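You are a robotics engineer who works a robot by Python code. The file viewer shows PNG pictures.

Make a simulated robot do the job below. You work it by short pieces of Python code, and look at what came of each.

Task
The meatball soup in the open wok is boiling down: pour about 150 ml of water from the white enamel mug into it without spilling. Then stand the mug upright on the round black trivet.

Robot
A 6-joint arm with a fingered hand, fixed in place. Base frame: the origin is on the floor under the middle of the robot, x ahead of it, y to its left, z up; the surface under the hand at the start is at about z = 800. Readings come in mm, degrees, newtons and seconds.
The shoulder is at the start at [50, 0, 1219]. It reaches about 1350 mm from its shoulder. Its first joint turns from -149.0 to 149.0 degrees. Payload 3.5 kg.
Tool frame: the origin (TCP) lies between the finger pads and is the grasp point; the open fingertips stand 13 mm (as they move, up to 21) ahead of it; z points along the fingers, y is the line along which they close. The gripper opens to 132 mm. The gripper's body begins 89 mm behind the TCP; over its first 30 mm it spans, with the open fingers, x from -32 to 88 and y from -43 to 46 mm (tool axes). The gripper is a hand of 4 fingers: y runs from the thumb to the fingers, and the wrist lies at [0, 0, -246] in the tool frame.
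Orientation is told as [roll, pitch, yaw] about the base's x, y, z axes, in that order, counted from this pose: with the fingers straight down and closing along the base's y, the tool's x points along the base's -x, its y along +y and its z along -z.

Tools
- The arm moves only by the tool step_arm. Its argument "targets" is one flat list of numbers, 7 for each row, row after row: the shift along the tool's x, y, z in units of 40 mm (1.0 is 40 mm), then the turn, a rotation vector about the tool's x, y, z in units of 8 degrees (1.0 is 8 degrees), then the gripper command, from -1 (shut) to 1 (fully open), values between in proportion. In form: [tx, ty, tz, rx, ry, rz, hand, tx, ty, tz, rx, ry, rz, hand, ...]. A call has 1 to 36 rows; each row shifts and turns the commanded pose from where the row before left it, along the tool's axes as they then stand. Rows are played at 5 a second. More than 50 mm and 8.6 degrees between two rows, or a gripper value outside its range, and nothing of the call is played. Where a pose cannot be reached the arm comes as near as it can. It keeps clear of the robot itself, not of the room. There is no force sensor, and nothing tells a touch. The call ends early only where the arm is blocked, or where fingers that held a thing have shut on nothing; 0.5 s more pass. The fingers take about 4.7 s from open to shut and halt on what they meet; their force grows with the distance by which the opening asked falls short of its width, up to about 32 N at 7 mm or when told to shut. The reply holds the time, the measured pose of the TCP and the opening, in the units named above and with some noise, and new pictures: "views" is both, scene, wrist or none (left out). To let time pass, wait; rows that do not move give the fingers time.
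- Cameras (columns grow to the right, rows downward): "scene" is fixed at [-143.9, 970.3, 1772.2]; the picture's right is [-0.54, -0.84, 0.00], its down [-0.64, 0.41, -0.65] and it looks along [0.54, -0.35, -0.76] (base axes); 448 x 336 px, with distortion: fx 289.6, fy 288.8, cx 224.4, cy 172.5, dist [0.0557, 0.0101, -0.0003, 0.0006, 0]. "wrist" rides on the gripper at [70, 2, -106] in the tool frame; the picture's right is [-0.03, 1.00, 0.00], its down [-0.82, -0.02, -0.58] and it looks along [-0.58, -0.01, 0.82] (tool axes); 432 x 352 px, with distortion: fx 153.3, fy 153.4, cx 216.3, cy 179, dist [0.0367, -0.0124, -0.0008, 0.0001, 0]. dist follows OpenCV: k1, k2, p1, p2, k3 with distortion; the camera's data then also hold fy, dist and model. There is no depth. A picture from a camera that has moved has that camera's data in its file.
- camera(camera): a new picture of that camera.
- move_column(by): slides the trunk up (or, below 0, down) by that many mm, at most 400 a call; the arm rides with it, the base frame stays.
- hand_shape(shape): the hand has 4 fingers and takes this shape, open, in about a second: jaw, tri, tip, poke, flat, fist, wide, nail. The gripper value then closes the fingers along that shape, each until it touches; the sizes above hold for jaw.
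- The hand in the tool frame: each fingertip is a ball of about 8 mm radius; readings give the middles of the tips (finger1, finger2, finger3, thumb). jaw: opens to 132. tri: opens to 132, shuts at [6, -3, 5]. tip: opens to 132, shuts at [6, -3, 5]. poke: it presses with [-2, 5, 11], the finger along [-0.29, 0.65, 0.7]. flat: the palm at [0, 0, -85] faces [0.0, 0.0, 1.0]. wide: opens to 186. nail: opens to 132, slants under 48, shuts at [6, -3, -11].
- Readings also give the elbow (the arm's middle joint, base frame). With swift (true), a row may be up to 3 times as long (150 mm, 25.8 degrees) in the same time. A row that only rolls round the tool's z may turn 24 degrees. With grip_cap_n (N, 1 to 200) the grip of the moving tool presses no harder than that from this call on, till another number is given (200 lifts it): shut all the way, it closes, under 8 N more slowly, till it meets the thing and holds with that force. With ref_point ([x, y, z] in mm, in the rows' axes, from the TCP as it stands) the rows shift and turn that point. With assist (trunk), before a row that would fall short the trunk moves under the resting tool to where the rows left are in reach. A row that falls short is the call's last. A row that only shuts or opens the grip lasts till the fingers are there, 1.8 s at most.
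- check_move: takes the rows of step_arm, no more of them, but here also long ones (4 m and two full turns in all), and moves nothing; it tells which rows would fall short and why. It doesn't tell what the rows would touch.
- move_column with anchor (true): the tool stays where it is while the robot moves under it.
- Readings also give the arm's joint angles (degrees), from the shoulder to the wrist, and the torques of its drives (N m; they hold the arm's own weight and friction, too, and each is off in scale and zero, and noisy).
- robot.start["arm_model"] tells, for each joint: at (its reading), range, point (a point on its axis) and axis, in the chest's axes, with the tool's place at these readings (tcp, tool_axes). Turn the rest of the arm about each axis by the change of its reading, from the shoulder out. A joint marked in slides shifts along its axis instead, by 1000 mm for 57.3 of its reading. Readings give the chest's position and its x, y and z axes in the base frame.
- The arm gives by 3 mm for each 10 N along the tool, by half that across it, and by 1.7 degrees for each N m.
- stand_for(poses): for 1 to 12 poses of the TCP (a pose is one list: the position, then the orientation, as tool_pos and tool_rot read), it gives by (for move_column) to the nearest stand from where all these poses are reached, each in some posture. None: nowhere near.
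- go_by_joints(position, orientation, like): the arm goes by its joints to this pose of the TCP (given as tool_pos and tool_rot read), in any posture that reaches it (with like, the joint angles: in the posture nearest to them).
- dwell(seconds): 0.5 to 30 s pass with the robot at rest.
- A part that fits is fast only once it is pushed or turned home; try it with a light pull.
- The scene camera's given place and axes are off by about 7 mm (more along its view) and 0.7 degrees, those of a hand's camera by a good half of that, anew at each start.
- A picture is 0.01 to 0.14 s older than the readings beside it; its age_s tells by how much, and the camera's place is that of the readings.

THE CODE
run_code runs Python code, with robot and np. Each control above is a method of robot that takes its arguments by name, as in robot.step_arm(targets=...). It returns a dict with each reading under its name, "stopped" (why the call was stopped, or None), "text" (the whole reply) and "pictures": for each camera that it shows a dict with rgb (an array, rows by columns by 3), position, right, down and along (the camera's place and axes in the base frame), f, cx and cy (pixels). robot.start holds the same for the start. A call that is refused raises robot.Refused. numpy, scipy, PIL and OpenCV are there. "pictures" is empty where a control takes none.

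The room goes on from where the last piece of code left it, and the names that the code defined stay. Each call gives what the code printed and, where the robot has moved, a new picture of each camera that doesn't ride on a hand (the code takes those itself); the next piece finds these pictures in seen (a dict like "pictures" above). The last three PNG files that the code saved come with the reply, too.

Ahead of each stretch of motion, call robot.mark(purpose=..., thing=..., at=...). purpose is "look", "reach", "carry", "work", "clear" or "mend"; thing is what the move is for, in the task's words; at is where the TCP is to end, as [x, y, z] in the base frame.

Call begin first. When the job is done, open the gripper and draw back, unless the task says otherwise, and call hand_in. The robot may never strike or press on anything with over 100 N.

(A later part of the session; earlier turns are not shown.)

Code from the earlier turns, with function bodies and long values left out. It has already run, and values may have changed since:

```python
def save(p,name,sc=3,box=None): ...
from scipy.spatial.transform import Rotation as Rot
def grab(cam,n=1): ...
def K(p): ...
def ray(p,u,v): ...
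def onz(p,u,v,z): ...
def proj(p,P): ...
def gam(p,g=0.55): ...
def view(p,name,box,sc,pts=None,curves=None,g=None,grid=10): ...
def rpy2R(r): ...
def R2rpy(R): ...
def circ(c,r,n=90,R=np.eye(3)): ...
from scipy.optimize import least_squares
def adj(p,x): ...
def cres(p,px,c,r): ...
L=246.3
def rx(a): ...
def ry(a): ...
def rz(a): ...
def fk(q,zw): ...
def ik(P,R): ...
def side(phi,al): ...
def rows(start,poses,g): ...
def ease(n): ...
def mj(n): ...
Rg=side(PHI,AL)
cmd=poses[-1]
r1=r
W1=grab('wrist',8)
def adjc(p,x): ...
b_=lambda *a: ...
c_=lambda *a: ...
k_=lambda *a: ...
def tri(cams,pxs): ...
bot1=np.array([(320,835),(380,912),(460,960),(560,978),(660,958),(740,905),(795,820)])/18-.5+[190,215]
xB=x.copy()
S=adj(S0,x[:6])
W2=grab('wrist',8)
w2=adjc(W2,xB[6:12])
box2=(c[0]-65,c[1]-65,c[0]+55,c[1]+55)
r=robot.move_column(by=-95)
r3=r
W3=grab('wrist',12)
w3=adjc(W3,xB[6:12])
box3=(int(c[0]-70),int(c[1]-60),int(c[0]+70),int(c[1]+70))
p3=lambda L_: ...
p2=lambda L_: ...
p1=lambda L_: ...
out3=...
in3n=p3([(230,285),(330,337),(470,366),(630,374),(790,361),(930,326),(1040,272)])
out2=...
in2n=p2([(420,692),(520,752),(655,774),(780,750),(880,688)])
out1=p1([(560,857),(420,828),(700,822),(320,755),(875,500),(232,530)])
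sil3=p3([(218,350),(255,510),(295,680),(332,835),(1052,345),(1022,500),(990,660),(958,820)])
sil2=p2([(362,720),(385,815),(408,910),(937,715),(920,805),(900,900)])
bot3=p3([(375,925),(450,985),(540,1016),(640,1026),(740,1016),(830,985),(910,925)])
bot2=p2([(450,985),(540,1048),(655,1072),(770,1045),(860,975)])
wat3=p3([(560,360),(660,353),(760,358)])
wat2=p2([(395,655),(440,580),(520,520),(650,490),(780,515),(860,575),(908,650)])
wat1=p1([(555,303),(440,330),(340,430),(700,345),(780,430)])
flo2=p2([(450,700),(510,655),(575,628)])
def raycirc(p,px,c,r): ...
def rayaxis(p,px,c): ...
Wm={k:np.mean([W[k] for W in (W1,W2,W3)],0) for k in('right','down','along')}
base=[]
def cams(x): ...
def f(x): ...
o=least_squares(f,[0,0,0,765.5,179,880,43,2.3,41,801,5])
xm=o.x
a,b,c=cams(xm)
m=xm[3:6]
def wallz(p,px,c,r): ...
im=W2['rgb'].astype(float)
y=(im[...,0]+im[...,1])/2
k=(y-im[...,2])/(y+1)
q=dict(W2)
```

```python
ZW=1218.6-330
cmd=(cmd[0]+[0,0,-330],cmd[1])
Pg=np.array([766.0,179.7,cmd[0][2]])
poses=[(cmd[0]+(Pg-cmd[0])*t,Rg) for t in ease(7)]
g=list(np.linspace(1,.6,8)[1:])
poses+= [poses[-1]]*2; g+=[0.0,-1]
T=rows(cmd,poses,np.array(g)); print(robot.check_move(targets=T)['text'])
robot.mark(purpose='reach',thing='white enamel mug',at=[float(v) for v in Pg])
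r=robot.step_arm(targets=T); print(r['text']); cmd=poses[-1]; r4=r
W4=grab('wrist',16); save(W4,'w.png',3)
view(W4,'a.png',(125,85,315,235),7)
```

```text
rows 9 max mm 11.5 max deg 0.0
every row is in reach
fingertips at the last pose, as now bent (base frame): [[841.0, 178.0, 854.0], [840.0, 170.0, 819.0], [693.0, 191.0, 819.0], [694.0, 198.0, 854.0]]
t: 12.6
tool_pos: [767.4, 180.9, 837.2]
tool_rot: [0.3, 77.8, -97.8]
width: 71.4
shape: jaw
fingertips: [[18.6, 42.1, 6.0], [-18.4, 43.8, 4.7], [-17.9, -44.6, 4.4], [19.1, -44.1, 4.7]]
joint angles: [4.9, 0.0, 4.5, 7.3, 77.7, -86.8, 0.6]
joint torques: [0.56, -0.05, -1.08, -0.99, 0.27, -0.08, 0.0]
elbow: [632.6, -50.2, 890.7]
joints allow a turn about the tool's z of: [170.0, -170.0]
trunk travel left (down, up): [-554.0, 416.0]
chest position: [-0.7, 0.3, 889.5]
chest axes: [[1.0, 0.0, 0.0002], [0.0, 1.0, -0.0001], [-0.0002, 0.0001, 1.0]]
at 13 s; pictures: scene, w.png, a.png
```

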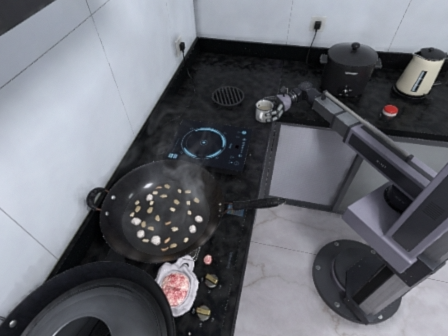

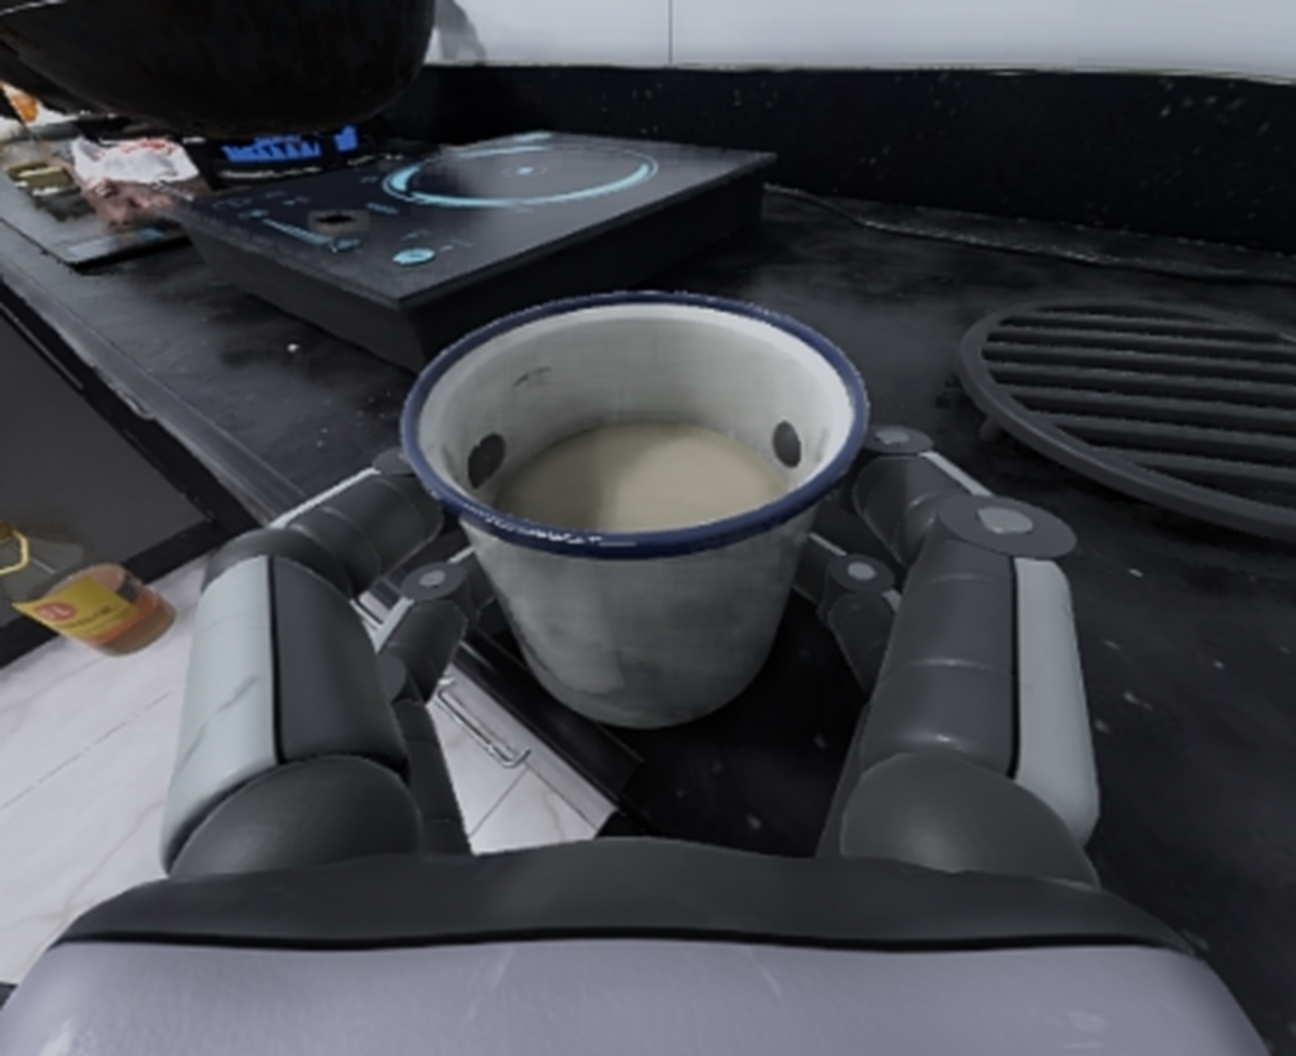

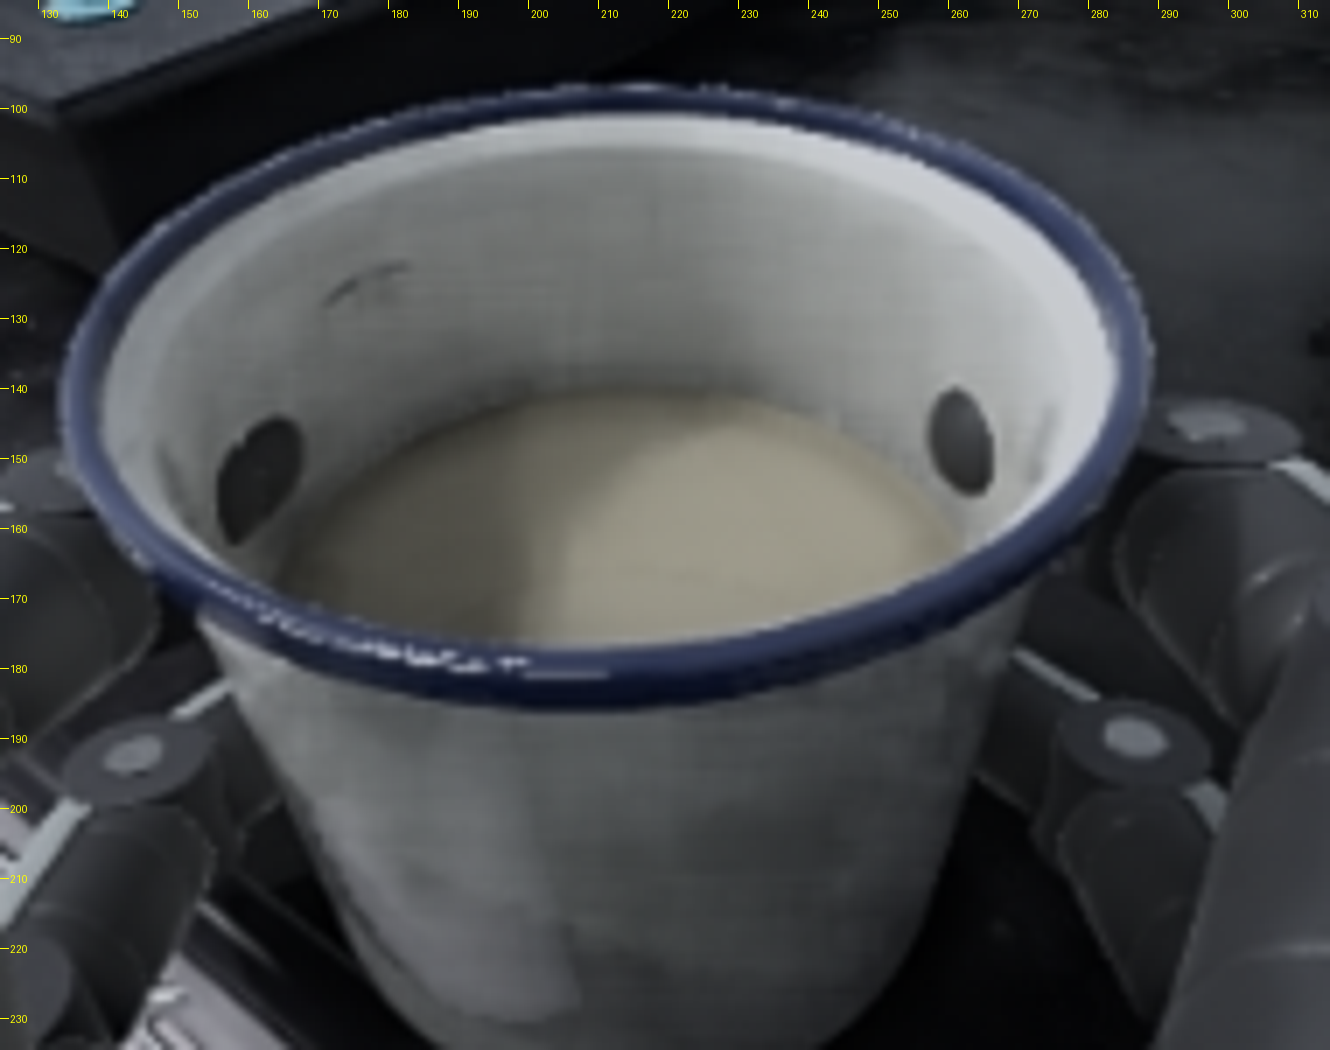

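```python
from scipy.ndimage import map_coordinates
def meas(r): return np.array(r['tool_pos']),rpy2R(r['tool_rot'])
# wrist camera in the tool frame, from the fitted view 3
P3=np.array([755.6,126.6,838.0]); R3=Rot.from_matrix([meas(r1)[1],meas(r3)[1]]).mean().as_matrix()
c3=cams(xm)[2]; CT=dict(c3); CT['position']=R3.T@(c3['position']-P3)
for k in('right','down','along'): CT[k]=R3.T@c3[k]
print({k:CT[k] for k in('position','right','down','along')})
def camat(P,R,img=None):
    q=dict(CT); q['position']=P+R@CT['position']
    for k in('right','down','along'): q[k]=R@CT[k]
    if img is not None: q['rgb']=img['rgb']
    return q
def inframe(p,P,R):
    q=dict(p); q['position']=R.T@(p['position']-P)
    for k in('right','down','along'): q[k]=R.T@p[k]
    return q
p4=lambda L_: np.array(L_,float)/7-.5+[125,85]
out4=p4([(58,410),(85,310),(180,210),(330,130),(480,95),(640,84),(820,100),(980,160),(1100,250),(1153,355),(1125,480),(1050,570),(930,645),(780,692),(590,713),(400,692),(250,640),(120,545)])
in4=p4([(200,560),(330,620),(470,645),(600,648),(750,632),(900,588),(1030,510)])
sil4=np.vstack([p4([(205,630),(285,775),(350,920),(1025,605),(985,730),(935,890)])])
bot4=np.array([(545,688),(590,718),(645,728),(700,717),(745,688)])/3-.5
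Rr,rt,ro,rb=xm[6],xm[7],xm[8],xm[10]; HR=xm[5]-800.3
def mugfit(out,sil,bot,x0):
    def f(x):
        Rm=Rg.T@Rot.from_rotvec(np.radians([x[3],x[4],0])).as_matrix(); q=inframe(CT,x[:3],Rm)
        return np.r_[raycirc(q,out,[0,0,HR],Rr)-rt,rayaxis(q,sil,np.zeros(3))[:,0]-41.7,raycirc(q,bot,[0,0,rb+.5],ro-rb)-rb]
    o=least_squares(f,x0); x=o.x; return x,x[:3],Rg.T@Rot.from_rotvec(np.radians([x[3],x[4],0])).as_matrix(),o
x4,Pm,Rm,o=mugfit(np.vstack([out4,in4]),sil4,bot4,[-37,0,8,0,0]); print(x4,o.cost,np.abs(o.fun).max())
P4,R4=meas(r4); print('base',P4+R4@Pm,'axis',R4@Rm[:,2])
tm=(np.array(r4['fingertips'])-Pm)@Rm; print(tm,np.hypot(tm[:,0],tm[:,1]),np.degrees(np.arctan2(tm[:,1],tm[:,0]))-82)
q=inframe(CT,Pm,Rm)
wat4=p4([(280,570),(340,490),(450,425),(550,396),(650,387),(780,405),(880,455),(955,530)])
for ri in (37,38,39,40,41): print(ri,wallz(q,wat4,np.zeros(3),ri),'flare',wallz(q,p4([(160,400),(250,260),(450,165),(640,145),(850,175),(1000,260),(1065,370)]),np.zeros(3),ri))
for px in p4([(260,478),(962,440)]):
    z=wallz(q,[px],np.zeros(3),39.5)[0]; h=onz(q,*px,z); print(h,np.degrees(np.arctan2(h[1],h[0]))-82)
```

```text
{'position': array([  69.56,    2.52, -105.86]), 'right': array([-0.02,  1.  ,  0.  ]), 'down': array([-0.82, -0.02, -0.58]), 'along': array([-0.58, -0.02,  0.82])}
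[-36.76  -1.57   7.53   1.05  -0.19] 2.5234959653101545 0.9324678934408155
base [765.82 180.71 799.68] axis [-0.   -0.01  1.  ]
[[ 44.82   4.84  54.24]
 [ 45.14  -4.93  18.49]
 [-42.42   7.19  19.11]
 [-40.7   15.69  55.08]] [45.08 45.41 43.03 43.62] [-75.84 -88.23  88.38  76.91]
37 [49.47 47.39 46.   45.74 45.96 46.71 47.07 49.2 ] flare [82.6  77.68 77.56 77.29 77.63 78.24 81.75]
38 [47.52 46.32 45.23 45.05 45.28 45.94 46.05 47.34] flare [78.87 76.96 77.12 76.87 77.11 77.28 81.75]
39 [45.76 45.27 44.46 44.37 44.6  45.18 45.05 45.64] flare [76.16 76.25 76.67 76.45 76.59 76.37 77.72]
40 [44.13 44.25 43.7  43.68 43.93 44.42 44.07 44.06] flare [74.25 75.57 76.22 76.02 76.08 75.51 74.98]
41 [42.6  43.25 42.94 42.99 43.25 43.66 43.11 42.57] flare [72.67 74.9  75.77 75.6  75.57 74.68 73.02]
[-37.71  11.77  56.02] 80.67036790863995
[39.08  5.74 55.46] -73.6494145119708
at 13 s; pictures: none, as the robot has not moved
```

```python
robot.mark(purpose='carry',thing='white enamel mug',at=[428,800,1056])
r=robot.move_column(by=60); print(r['text']); ZW+=60; cmd=(cmd[0]+[0,0,60],cmd[1])
W5=grab('wrist',16)
q=inframe(CT,Pm,Rm)
view(W5,'a.png',(125,85,315,250),6,pts=np.vstack([out4,in4,sil4,bot4]),curves=[proj(q,circ([0,0,44.1],40)[5:38]),proj(q,circ([0,0,3],40)[5:38])])
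def tint(W):
    im=W['rgb'].astype(float); y=(im[...,0]+im[...,1])/2; k=(y-im[...,2])/(y+1)
    q=dict(W); q['rgb']=np.repeat(np.clip((k+.02)*1200,0,255)[...,None],3,2).astype(np.uint8); return q
view(tint(W5),'b.png',(125,85,315,200),6)
```

```text
t: 13.9
tool_pos: [766.1, 179.9, 897.8]
tool_rot: [0.6, 77.9, -97.5]
width: 71.0
shape: jaw
fingertips: [[18.6, 42.1, 6.0], [-18.4, 43.8, 4.7], [-17.9, -44.6, 4.4], [17.7, -44.5, 5.5]]
joint angles: [4.9, 0.0, 4.5, 7.3, 77.8, -86.8, 0.6]
joint torques: [0.05, -0.04, -0.37, -0.22, 1.99, 0.0, 0.03]
elbow: [630.8, -49.8, 949.1]
trunk travel left (down, up): [-614.0, 356.0]
chest position: [0.3, -0.8, 949.7]
chest axes: [[1.0, 0.0, -0.0003], [0.0, 1.0, -0.0001], [0.0003, 0.0001, 1.0]]
at 14 s; pictures: scene, a.png, b.png
```

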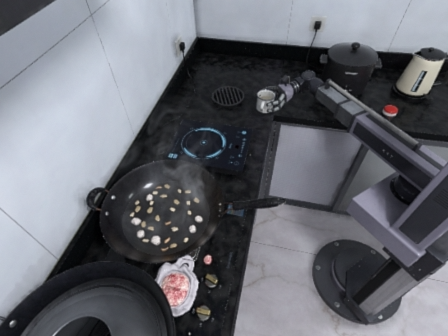

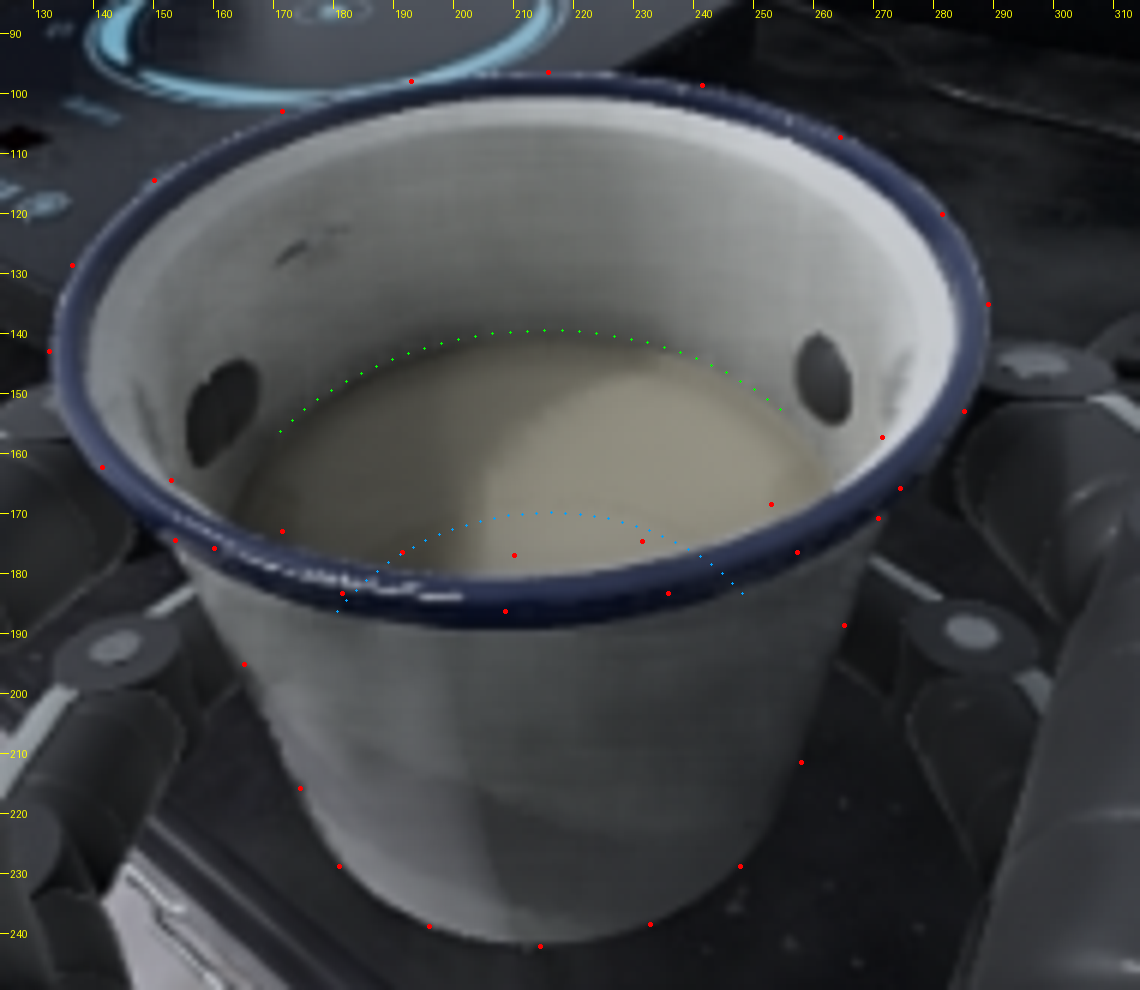

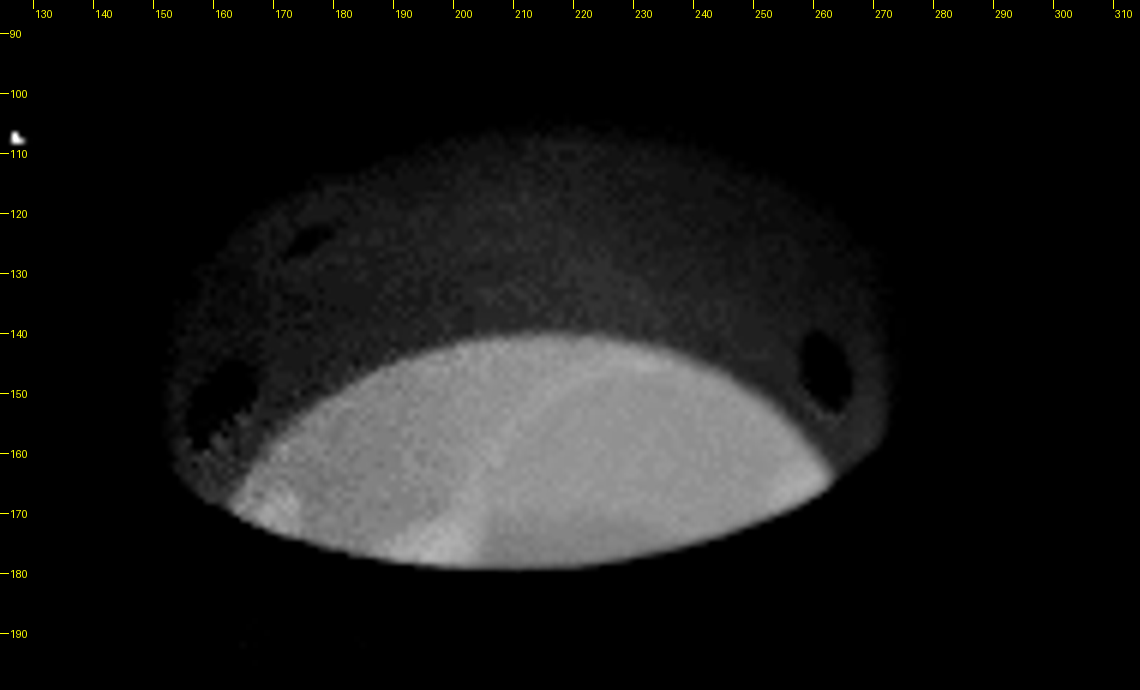

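```python
r=robot.move_column(by=158); print(r['text']); ZW+=158; cmd=(cmd[0]+[0,0,158],cmd[1]); r6=r
W6=grab('wrist',16); S6=grab('scene',4)
def edges(W,pts,nrm,sign,rng=5,ch=None):
    I=W['rgb'][...,:2].astype(float).mean(2) if ch is None else ch; out=[]
    t=np.arange(-rng,rng+.01,.1)
    for p,n in zip(pts,nrm):
        tt=np.array([-n[1],n[0]])
        v=np.mean([map_coordinates(I,[p[1]+t*n[1]+k*tt[1],p[0]+t*n[0]+k*tt[0]],order=3) for k in(-1,0,1)],0)
        g=sign*(v[10:]-v[:-10]); i=g.argmax(); out.append(p+t[i+5]*n)
    return np.array(out)
def arc(q,z,r,a0,a1,n):
    a=np.radians(82+np.linspace(a0,a1,n)); F=lambda a,r:proj(q,np.stack([r*np.cos(a),r*np.sin(a),z+0*a],1))
    p=F(a,r); t=F(a+.01,r)-p; nn=np.stack([t[:,1],-t[:,0]],1); nn/=np.linalg.norm(nn,axis=1)[:,None]
    nn*=np.sign(np.sum(nn*(F(a,r+1)-p),1))[:,None]; return p,nn
FAR=[42.0,79.2]
def track(W,x0,it=2,cal=False):
    x=np.array(x0)
    for k in range(it):
        Rm=Rg.T@Rot.from_rotvec(np.radians([x[3],x[4],0])).as_matrix(); q=inframe(CT,x[:3],Rm); rg=6 if k==0 else 2.5
        far=edges(W,*arc(q,FAR[1],FAR[0],-105,105,30),-1,rg)
        nin=edges(W,*arc(q,HR+1.3,Rr-1.6,148,212,14),-1,rg)
        nout=edges(W,*arc(q,HR-1.3,Rr+1.6,152,208,14),1,rg)
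        bt=edges(W,*arc(q,3.2,41.5,125,235,14),-1,min(rg,3))
        def f(x):
            Rm=Rg.T@Rot.from_rotvec(np.radians([x[3],x[4],0])).as_matrix(); q=inframe(CT,x[:3],Rm)
            return np.r_[raycirc(q,np.vstack([nin,nout]),[0,0,HR],Rr)-rt,cres(q,far,np.array([0,0,FAR[1]]),FAR[0])*.7,raycirc(q,bt,[0,0,rb+.5],ro-rb)-rb]
        if cal: return least_squares(lambda y:cres(q,far,np.array([0,0,y[1]]),y[0]),FAR,loss='soft_l1',f_scale=.4).x
        o=least_squares(f,x,loss='soft_l1',f_scale=.4); x=o.x
    return x,x[:3],Rg.T@Rot.from_rotvec(np.radians([x[3],x[4],0])).as_matrix(),o,np.vstack([far,nin,nout,bt])
FAR=list(track(W4,x4,cal=True)); print(FAR)
for W in (W4,W5,W6):
    xt,Pm,Rm,o,E=track(W,x4); print(xt,o.cost)
view(W6,'a.png',(125,85,315,250),6,pts=E); save(W6,'w.png',3)
```

```text
t: 16.2
tool_pos: [767.4, 180.0, 1055.4]
tool_rot: [0.6, 77.9, -97.5]
width: 71.0
shape: jaw
fingertips: [[18.6, 42.1, 6.0], [-18.4, 43.8, 4.7], [-17.9, -44.6, 4.4], [17.7, -44.5, 5.5]]
joint angles: [4.9, 0.0, 4.5, 7.3, 77.9, -86.8, 0.5]
joint torques: [-0.42, -0.04, -0.18, 0.05, 1.99, -0.01, 0.04]
elbow: [631.1, -50.7, 1106.1]
trunk travel left (down, up): [-772.0, 198.0]
chest position: [0.1, 0.5, 1107.6]
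chest axes: [[1.0, 0.0, -0.0003], [0.0, 1.0, -0.0001], [0.0003, 0.0001, 1.0]]
[np.float64(42.66471097527326), np.float64(78.32511406078405)]
[-36.78  -1.61   7.2    0.88  -0.09] 1.4459874849113996
[-37.    -1.56   8.04   2.06  -0.37] 1.8041453766831856
[-37.01  -1.63   7.99   2.04  -0.32] 1.7807152445273977
at 16 s; pictures: scene, a.png, w.png
```

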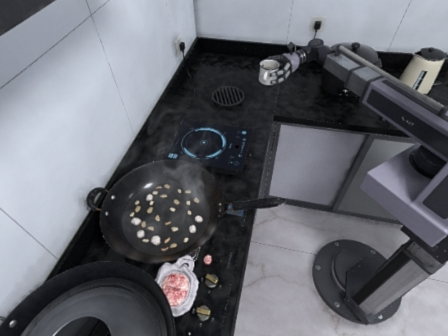

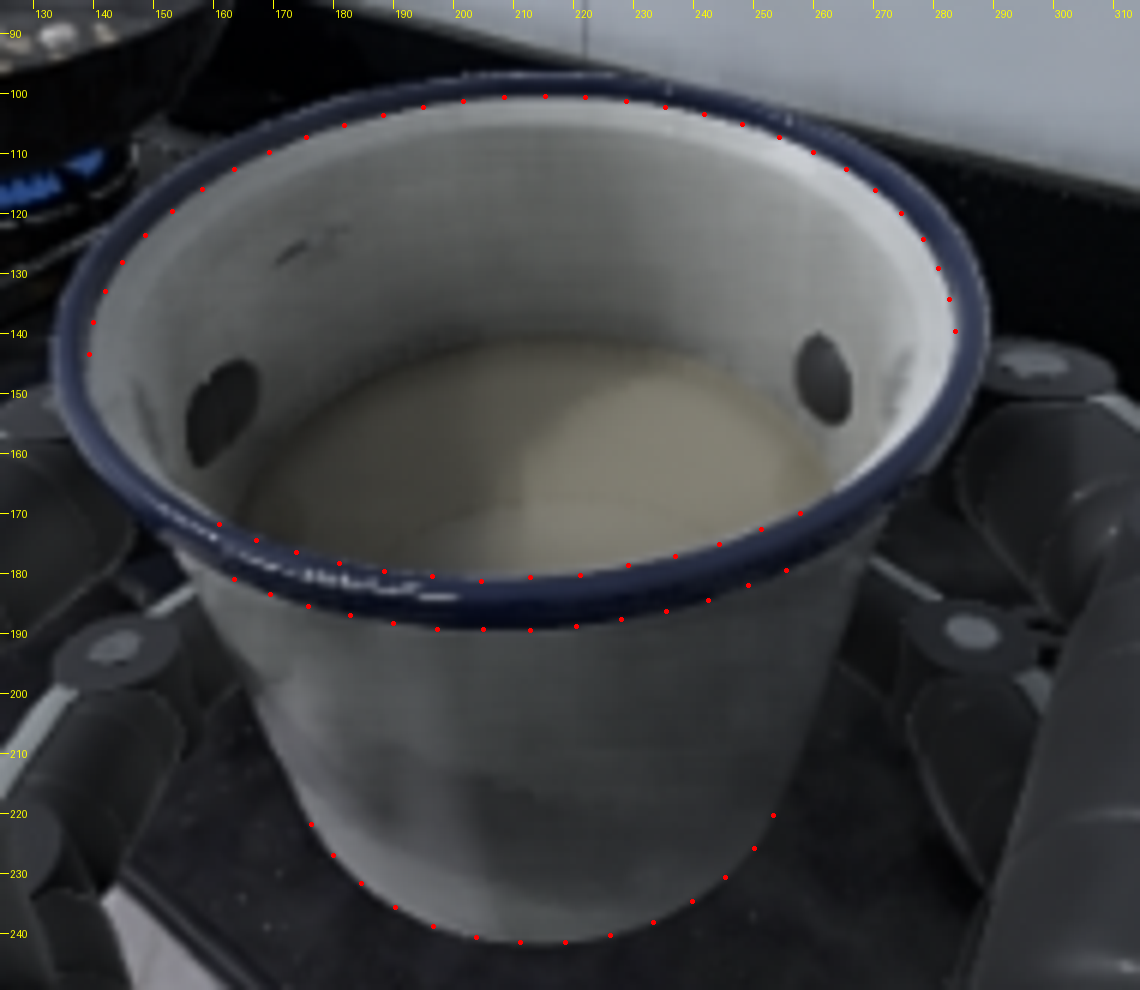

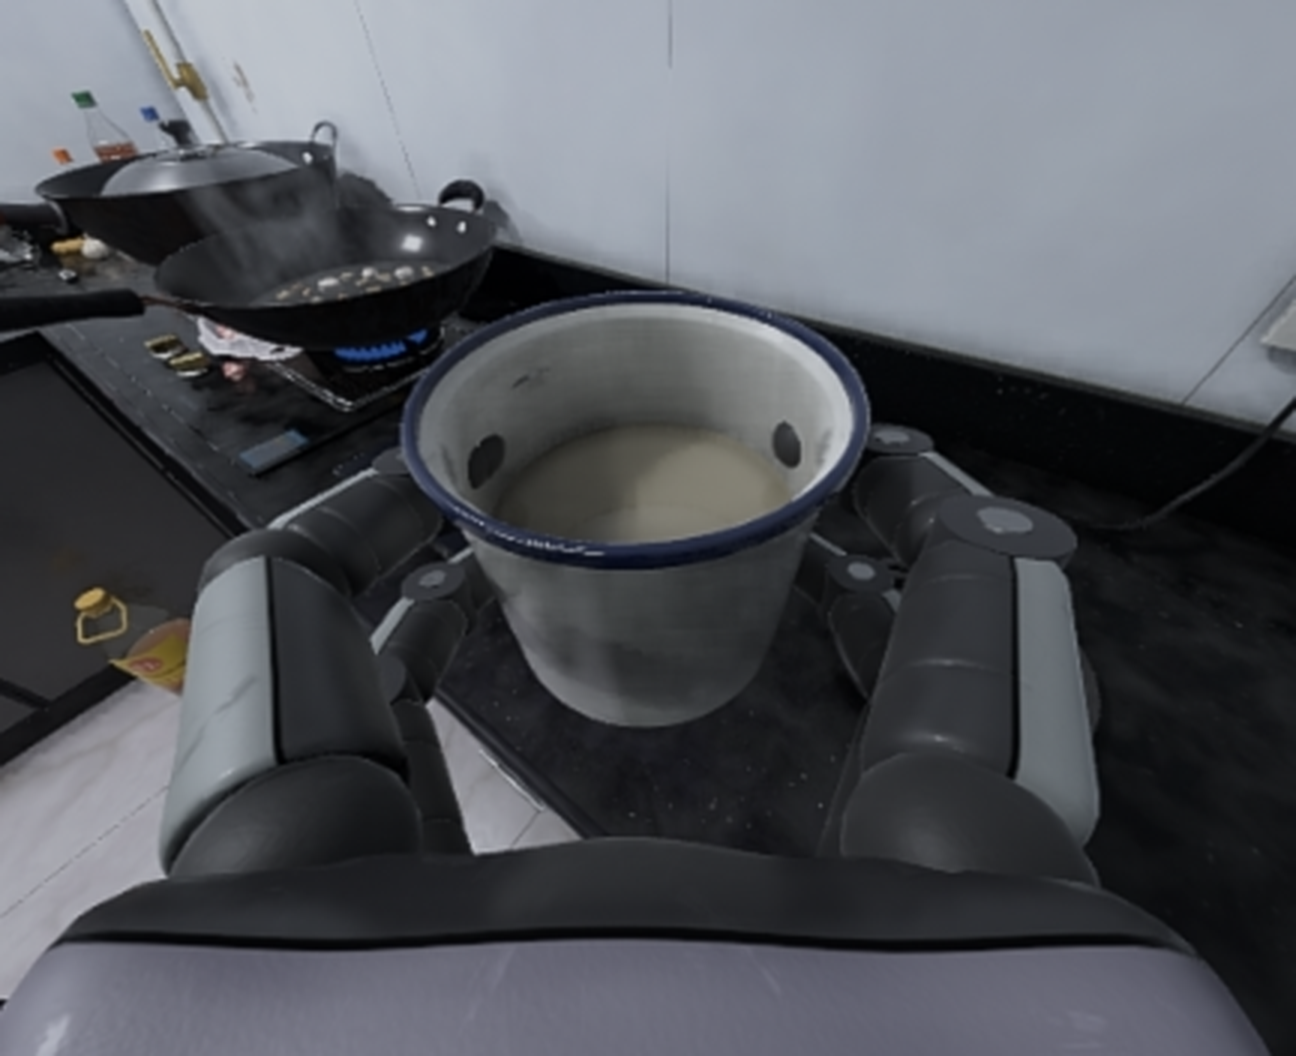

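```python
xs=np.linspace(-43,43,345); zs=np.arange(3.05,80.6,.1)
def rin(z): return np.where(z<75.7,np.minimum(40,37+np.sqrt(np.clip(9-(np.minimum(z,6)-6)**2,0,None))),40+(z-75.7)*.62)
def vol(n_t,n_z,h):
    r=rin(zs); a=np.clip((h-n_z*zs)/max(n_t,1e-9)/r,-1,1)   # water where n_z*z-n_t*x<h
    return np.sum(r*r*(np.arccos(-a)+a*np.sqrt(1-a*a)))*.1/1000
def keep(th):
    s_,c_=np.sin(np.radians(th)),np.cos(np.radians(th)); return vol(s_,c_,max(c_*75.7-s_*40,c_*79-s_*43.3+2))
V0=vol(0,1,44.1); print('V0',V0)
for th in (35,40,42,45,50,55,60,64,66,68,69,70,72): print(th,round(V0-keep(th)), round(V0-vol(np.sin(np.radians(th)),np.cos(np.radians(th)),80*np.cos(np.radians(th))-40*np.sin(np.radians(th)))))
WOK=np.array([444.6,869.1]); YAW=56; DM=20
dv=np.array([np.cos(np.radians(YAW+DM)),np.sin(np.radians(YAW+DM)),0]); lipm=np.array([44*np.cos(np.radians(DM)),44*np.sin(np.radians(DM)),80])
LIP=WOK-20*dv[:2]
Pm0,Rm0=Pm.copy(),Rm.copy()
def pour(th):
    Rmu=Rot.from_rotvec(np.cross([0,0,1],dv)*np.radians(th)).as_matrix()@rz(YAW); R=Rmu@Rm0.T
    off=R@(Pm0+Rm0@lipm); return np.r_[LIP-off[:2],ZW+L*R[2,2]],R
hand=np.array([[sx*29,sy*y,z] for sx in(-1,1) for sy in(-1,1) for y,z in((53,8),(68,-8),(78,-38),(50,-85))]+[[x,y,z] for x in(-35,35) for y in(-46,46) for z in(-89,-138,-200,-246,-290)]+[[88,y,z] for y in(-43,46) for z in(-89,-120)])
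mugp=Pm0+np.vstack([circ([0,0,0],42,24),circ([0,0,80],45,24)])@Rm0.T
for th in (0,20,35,42,55,69,73):
    P,R=pour(th); A=P+np.vstack([hand,mugp])@R.T; rr=np.linalg.norm(A[:,:2]-WOK,axis=1)
    fl=np.interp(rr,[0,155,185,207,215,216],[892,892,923,956,956,855])
    print(th,P,ik(P,R),'lipz',(P+R@(Pm0+Rm0@lipm))[2].round(),'clear',(A[:,2]-fl).min().round())
q0,_=ik(*cmd); q1,_=ik(*pour(0))
poses=[fk(q0+(q1-q0)*t,ZW) for t in ease(30)]
T=rows(cmd,poses,-1); print(robot.check_move(targets=T)['text'])
```

```text
V0 206.11494883640793
35 -35 -40
40 -6 -12
42 7 0
45 28 20
50 62 54
55 92 84
60 119 112
64 138 131
66 147 140
68 155 148
69 159 152
70 162 156
72 169 163
0 [ 429.3   809.06 1046.75] (array([ 49.38, 855.33,  75.93, -88.67,   0.37]), np.float64(1106.6)) lipz 1089.0 clear 103.0
20 [ 426.42  797.53 1012.01] (array([ 49.83, 869.07,  67.36, -93.92,  17.49]), np.float64(1106.6)) lipz 1037.0 clear 71.0
35 [425.28 792.96 993.26] (array([ 50.48, 889.48,  62.22, -99.11,  30.05]), np.float64(1106.6)) lipz 1004.0 clear 47.0
42 [425.08 792.15 987.09] (array([  50.84,  901.59,   60.28, -101.83,   35.87]), np.float64(1106.6)) lipz 990.0 clear 40.0
55 [425.27 792.91 980.42] (array([  51.6 ,  927.73,   57.55, -107.3 ,   46.71]), np.float64(1106.6)) lipz 970.0 clear 30.0
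69 [426.29 797.   980.46] (array([  52.47,  959.88,   56.02, -113.6 ,   58.63]), np.float64(1106.6)) lipz 956.0 clear 30.0
73 [426.73 798.75 981.87] (array([  52.72,  969.58,   55.88, -115.45,   62.12]), np.float64(1106.6)) lipz 954.0 clear 31.0
rows 30 max mm 37.2 max deg 2.8
every row is in reach
fingertips at the last pose, as now bent (base frame): [[451.0, 846.0, 1064.0], [459.0, 842.0, 1030.0], [399.0, 775.0, 1030.0], [393.0, 782.0, 1064.0]]
at 16 s; pictures: scene
```

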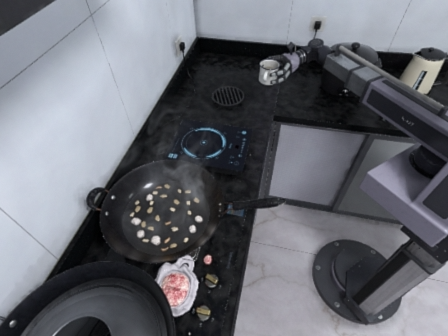

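```python
YAW=44
dv=np.array([np.cos(np.radians(YAW+DM)),np.sin(np.radians(YAW+DM)),0]); LIP=WOK-15*dv[:2]
def clear(P,R):
    A=P+np.vstack([hand,mugp])@R.T; rr=np.linalg.norm(A[:,:2]-WOK,axis=1)
    return (A[:,2]-np.interp(rr,[0,155,185,207,215,216],[892,892,923,956,956,855])).min().round()
for th in (0,35,69,75): print(th,pour(th)[0],ik(*pour(th))[0],clear(*pour(th)))
q0,_=ik(*cmd); q1,_=ik(*pour(0))
e=np.r_[ease(28),np.ones(8)]; ths=np.r_[np.zeros(24),32*ease(12)]
poses=[fk(q0+(q1-q0)*t+ik(*pour(th))[0]-q1,ZW) for t,th in zip(e,ths)]
print([clear(*p) for p in poses])
T=rows(cmd,poses,-1); ck=robot.check_move(targets=T)['text']; print(ck)
assert 'every row' in ck and min(clear(*p) for p in poses)>35
robot.mark(purpose='carry',thing='white enamel mug to the open wok',at=[float(v) for v in poses[-1][0]])
r=robot.step_arm(targets=T); print(r['text']); cmd=poses[-1]; TH=32; r7=r
W7=grab('wrist',12); S7=grab('scene',4)
xt,Pm,Rm,o,E=track(W7,xt); P,R=meas(r); print(xt,o.cost,'tilt',np.degrees(np.arccos((R@Rm)[2,2])),P-cmd[0])
save(W7,'w.png',3); view(S7,'s.png',(80,110,300,275),6,g=.7)
```

```text
0 [ 419.34  818.05 1046.75] [ 50.79 806.38  75.48 -75.67   3.7 ] 109.0
35 [412.07 803.14 993.26] [ 51.38 843.43  62.58 -87.67  36.03] 47.0
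69 [413.89 806.87 980.46] [  52.43  919.09   58.21 -103.54   65.47] 30.0
75 [415.12 809.4  982.8 ] [  52.63  934.69   58.39 -106.47   70.76] 33.0
[np.float64(161.0), np.float64(161.0), np.float64(161.0), np.float64(161.0), np.float64(160.0), np.float64(160.0), np.float64(160.0), np.float64(159.0), np.float64(159.0), np.float64(159.0), np.float64(158.0), np.float64(158.0), np.float64(158.0), np.float64(157.0), np.float64(157.0), np.float64(156.0), np.float64(156.0), np.float64(136.0), np.float64(55.0), np.float64(54.0), np.float64(73.0), np.float64(84.0), np.float64(86.0), np.float64(90.0), np.float64(90.0), np.float64(94.0), np.float64(102.0), np.float64(96.0), np.float64(87.0), np.float64(79.0), np.float64(71.0), np.float64(64.0), np.float64(59.0), np.float64(55.0), np.float64(52.0), np.float64(51.0)]
rows 36 max mm 40.6 max deg 3.96
every row is in reach
fingertips at the last pose, as now bent (base frame): [[442.0, 838.0, 989.0], [441.0, 816.0, 961.0], [374.0, 774.0, 1003.0], [378.0, 798.0, 1030.0]]
t: 23.5
tool_pos: [412.2, 803.9, 998.0]
tool_rot: [-46.2, 49.8, -96.7]
width: 70.6
shape: jaw
fingertips: [[18.6, 42.1, 6.0], [-18.4, 43.8, 4.7], [-17.9, -44.6, 4.4], [17.7, -44.5, 5.5]]
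joint angles: [-51.3, 0.0, 9.1, 11.3, 63.4, -86.1, 33.2]
joint torques: [0.68, -0.04, 0.01, 0.15, 1.64, -0.01, 0.05]
elbow: [508.1, 574.2, 1106.1]
joints allow a turn about the tool's z of: [130.0, -200.0]
trunk travel left (down, up): [-772.0, 198.0]
chest position: [-0.1, 0.7, 1107.6]
chest axes: [[1.0, 0.0, -0.0001], [0.0, 1.0, -0.0003], [0.0001, 0.0003, 1.0]]
[-37.02  -1.26   8.21   2.31  -0.42] 1.988348386152062 tilt 31.637524867336857 [-0.14  0.2   1.58]
at 24 s; pictures: scene, w.png, s.png
```

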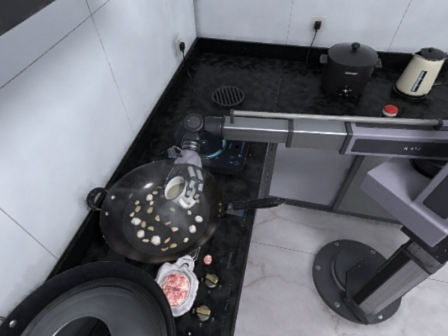

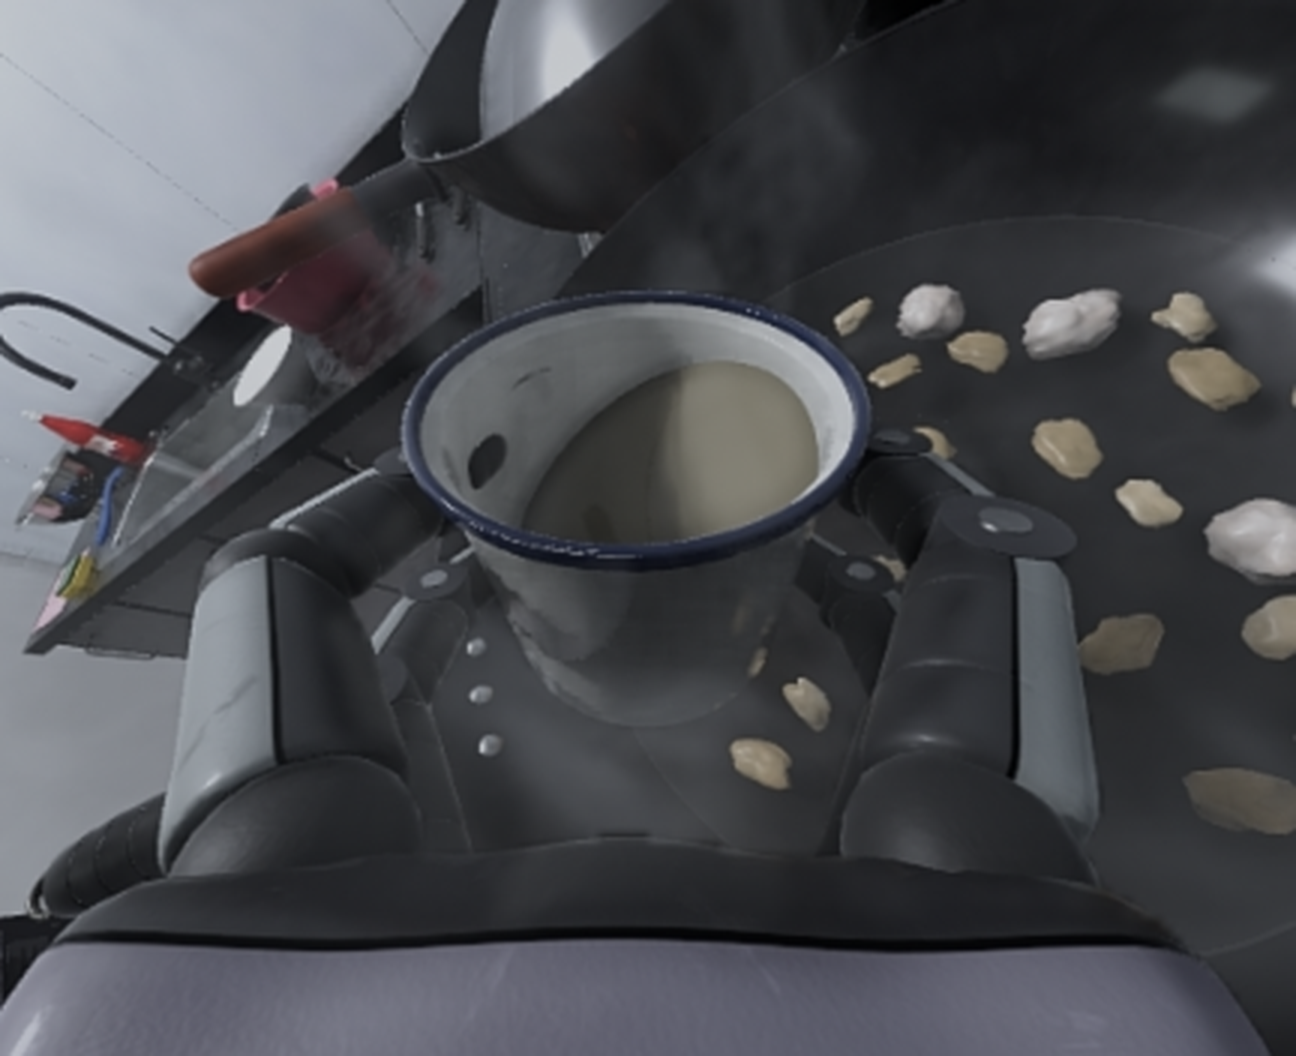

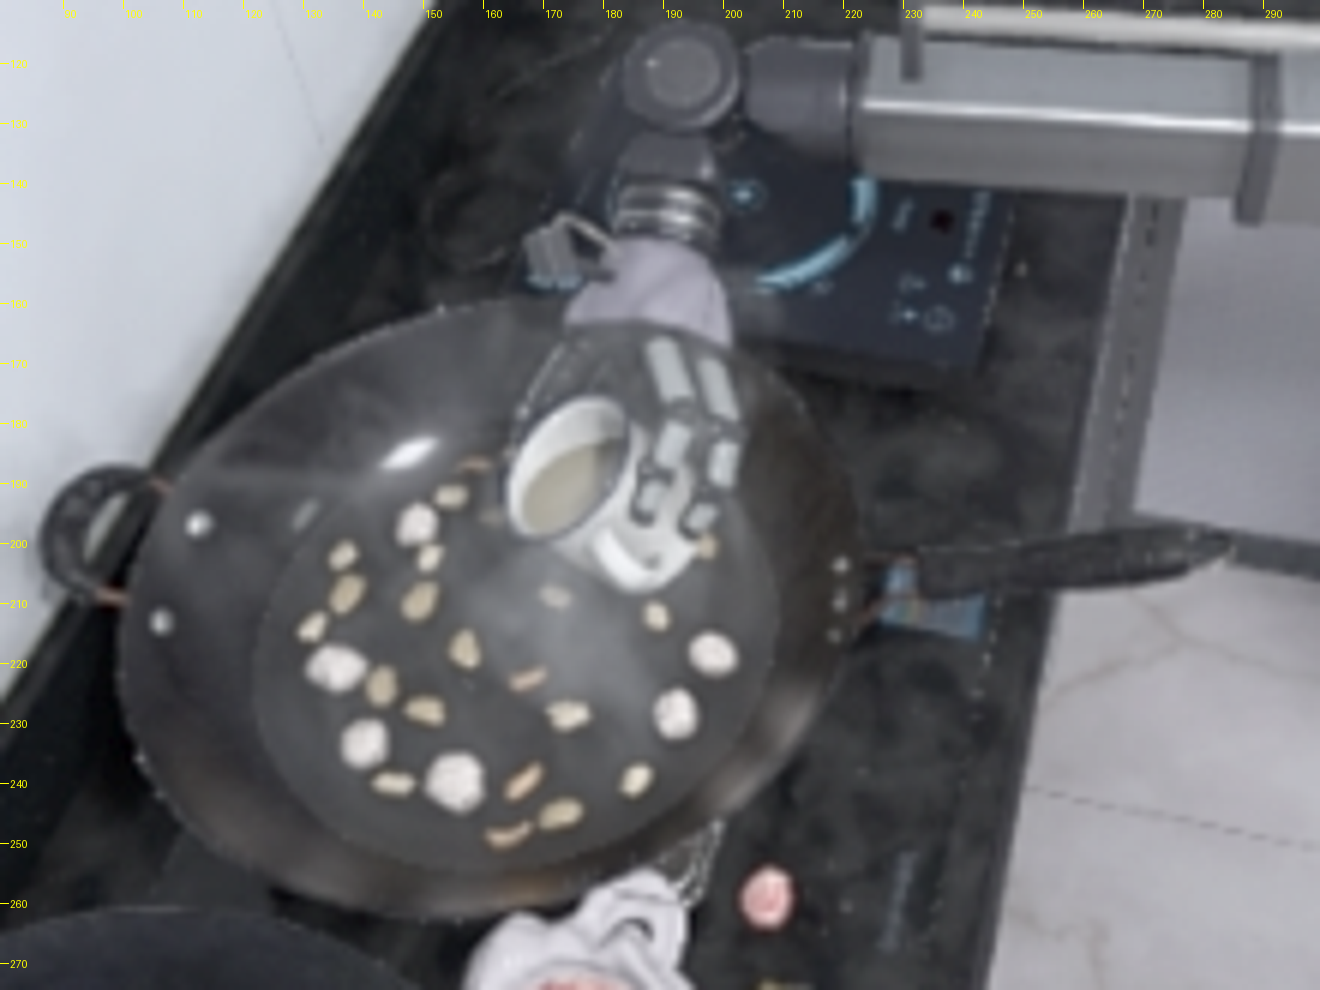

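```python
w7=camat(P,R)
for n,a,b in [('slice',(466,648),(1066,448)),('slice',(420,600),(1148,502)),('slice',(425,710),(978,352)),('ball',(365,745),(930,312)),('ball',(336,667),(1072,323)),('ball',(417,525),(1258,538)),('slice',(346,594),(1214,378)),('slice',(420,600),(1066,448)),('slice',(430,557),(1148,502)),('slice',(381,686),(978,352))]:
    pa=np.array(a)/6-.5+[80,110]; pb=np.array(b)/3-.5; X=tri([S,w7],[pa,pb]); print(n,X,np.linalg.norm(proj(w7,X)[0]-pb).round(1))
from scipy.ndimage import label,binary_fill_holes,gaussian_filter
def water(W,R,Pm,Rm,name='b.png'):
    q=inframe(CT,Pm,Rm); im=W['rgb'].astype(float); y=(im[...,0]+im[...,1])/2; k=gaussian_filter((y-im[...,2])/(y+1),.6)
    up=(R@Rm)[2]; hs=[];px=[];PP=[]
    for a in np.radians(82+np.arange(-95,96,5)):
        z=np.arange(75,3,-.1); Q=np.stack([40*np.cos(a)+0*z,40*np.sin(a)+0*z,z],1)
        d=Q-q['position']; X=q['position']+d*((81-q['position'][2])/d[:,2])[:,None]; vis=np.hypot(X[:,0],X[:,1])<40.5
        Q=Q[vis]
        if len(Q)<80: continue
        p=proj(q,Q); v=map_coordinates(k,[p[:,1],p[:,0]],order=1)
        if v[:10].mean()>.045 or v.max()<.075: continue
        i=np.argmax(v>.055); hs.append(Q[i]@up); px.append(p[i]); PP.append(Q[i])
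    h=np.median(hs); view(tint(W),name,(125,85,315,200),6,pts=px)
    PP=np.array(PP); co=np.linalg.lstsq(np.c_[PP[:,:2],np.ones(len(PP))],PP[:,2],rcond=None)[0]
    print('level',np.round(hs,1),'own tilt',np.degrees(np.arctan(np.hypot(*co[:2]))).round(1))
    return vol(np.hypot(*up[:2]),up[2],h)
print(water(W6,meas(r6)[1],Pm0,Rm0)); print(water(W7,R,Pm,Rm))
```

```text
slice [479.61 908.67 864.5 ] 17.5
slice [520.03 908.66 855.39] 2.4
slice [439.89 944.7  879.73] 12.0
ball [421.74 973.92 886.08] 0.3
ball [477.58 968.51 887.29] 1.5
ball [543.94 888.61 890.38] 2.8
slice [522.17 945.1  888.51] 1.2
slice [491.55 909.11 890.76] 1.5
slice [517.03 892.11 891.91] 0.9
slice [449.92 951.16 888.97] 1.4
level [45.8 45.8 45.4 45.8 45.6 45.5 45.4 45.6 45.5 45.5 45.4 45.6 45.4 45.1 45.  45.2 44.7 44.7 44.5 44.5 43.9 44.  43.4 43.9 43.9 43.6 43.4 43.1 43.2
 43.4 42.8 42.4 42.9] own tilt 2.2
209.4896759920985
level [36.2 36.6 36.7 37.1 37.2 37.3 37.4 37.6 37.8 37.8 37.9 38.1 38.1 38.2 38.3 38.1 37.7 36.1 32.9 34.6 10.3 25.3] own tilt 52.1
204.75557885264814
at 24 s; pictures: b.png
```

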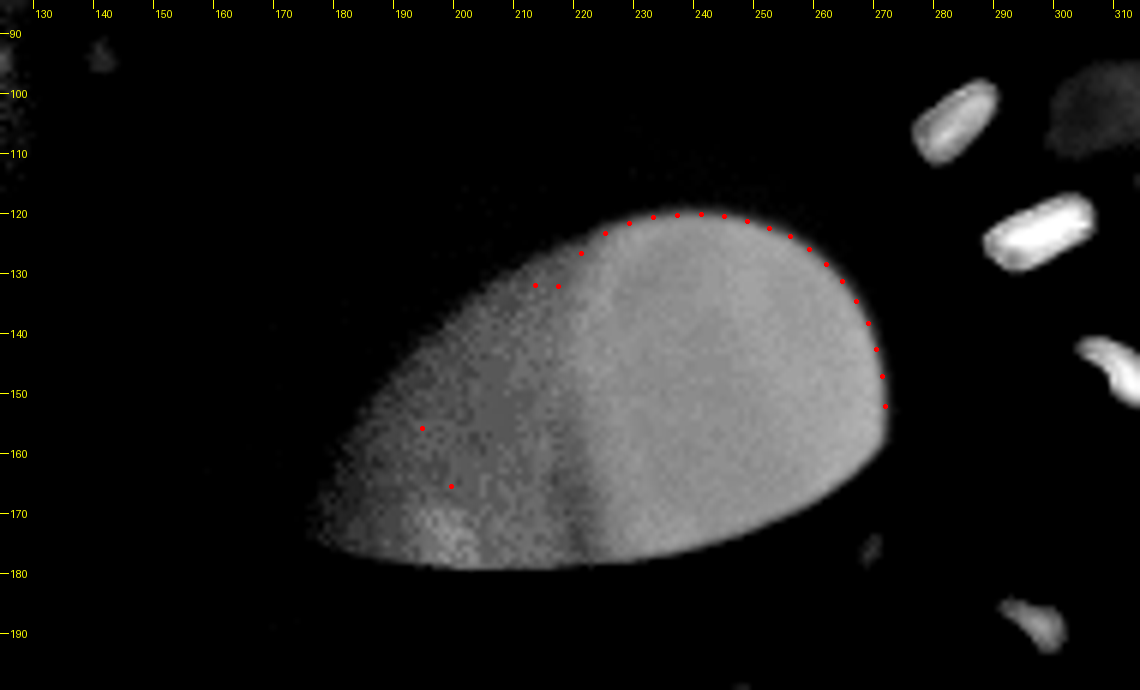

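```python
v=np.r_[np.linspace(.3,1,4),np.ones(20),np.linspace(.9,.2,5)]; ths=np.r_[32+35*np.cumsum(v)/v.sum(),[67]*3]
poses=[pour(t) for t in ths]
T=rows(cmd,poses,-1); ck=robot.check_move(targets=T)['text']; assert 'every row' in ck
robot.mark(purpose='work',thing='pour water from the white enamel mug into the open wok',at=[float(v) for v in poses[-1][0]])
r=robot.step_arm(targets=T,views='both'); print(r['text']); cmd=poses[-1]; TH=67; r8=r
W8=r['pictures']['wrist']; S8=r['pictures']['scene']
save(W8,'w.png',3); view(S8,'s.png',(80,110,300,275),6,g=.7)
```

```text
rows 32 max mm 1.4 max deg 1.38
t: 30.0
tool_pos: [413.9, 804.9, 980.8]
tool_rot: [-57.6, 16.0, -103.1]
width: 70.6
shape: jaw
fingertips: [[18.6, 42.1, 6.0], [-18.4, 43.8, 4.7], [-17.9, -44.6, 4.4], [17.7, -44.5, 5.5]]
joint angles: [-52.3, 0.0, 11.3, 13.5, 58.2, -102.6, 63.4]
joint torques: [0.05, -0.04, -0.27, -0.29, 1.38, -0.16, 0.0]
elbow: [548.0, 640.6, 1105.9]
joints allow a turn about the tool's z of: [100.0, -230.0]
trunk travel left (down, up): [-772.0, 198.0]
chest position: [-0.1, 0.5, 1107.6]
chest axes: [[1.0, 0.0, -0.0001], [0.0, 1.0, -0.0001], [0.0001, 0.0001, 1.0]]
at 30 s; pictures: scene, w.png, s.png
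```

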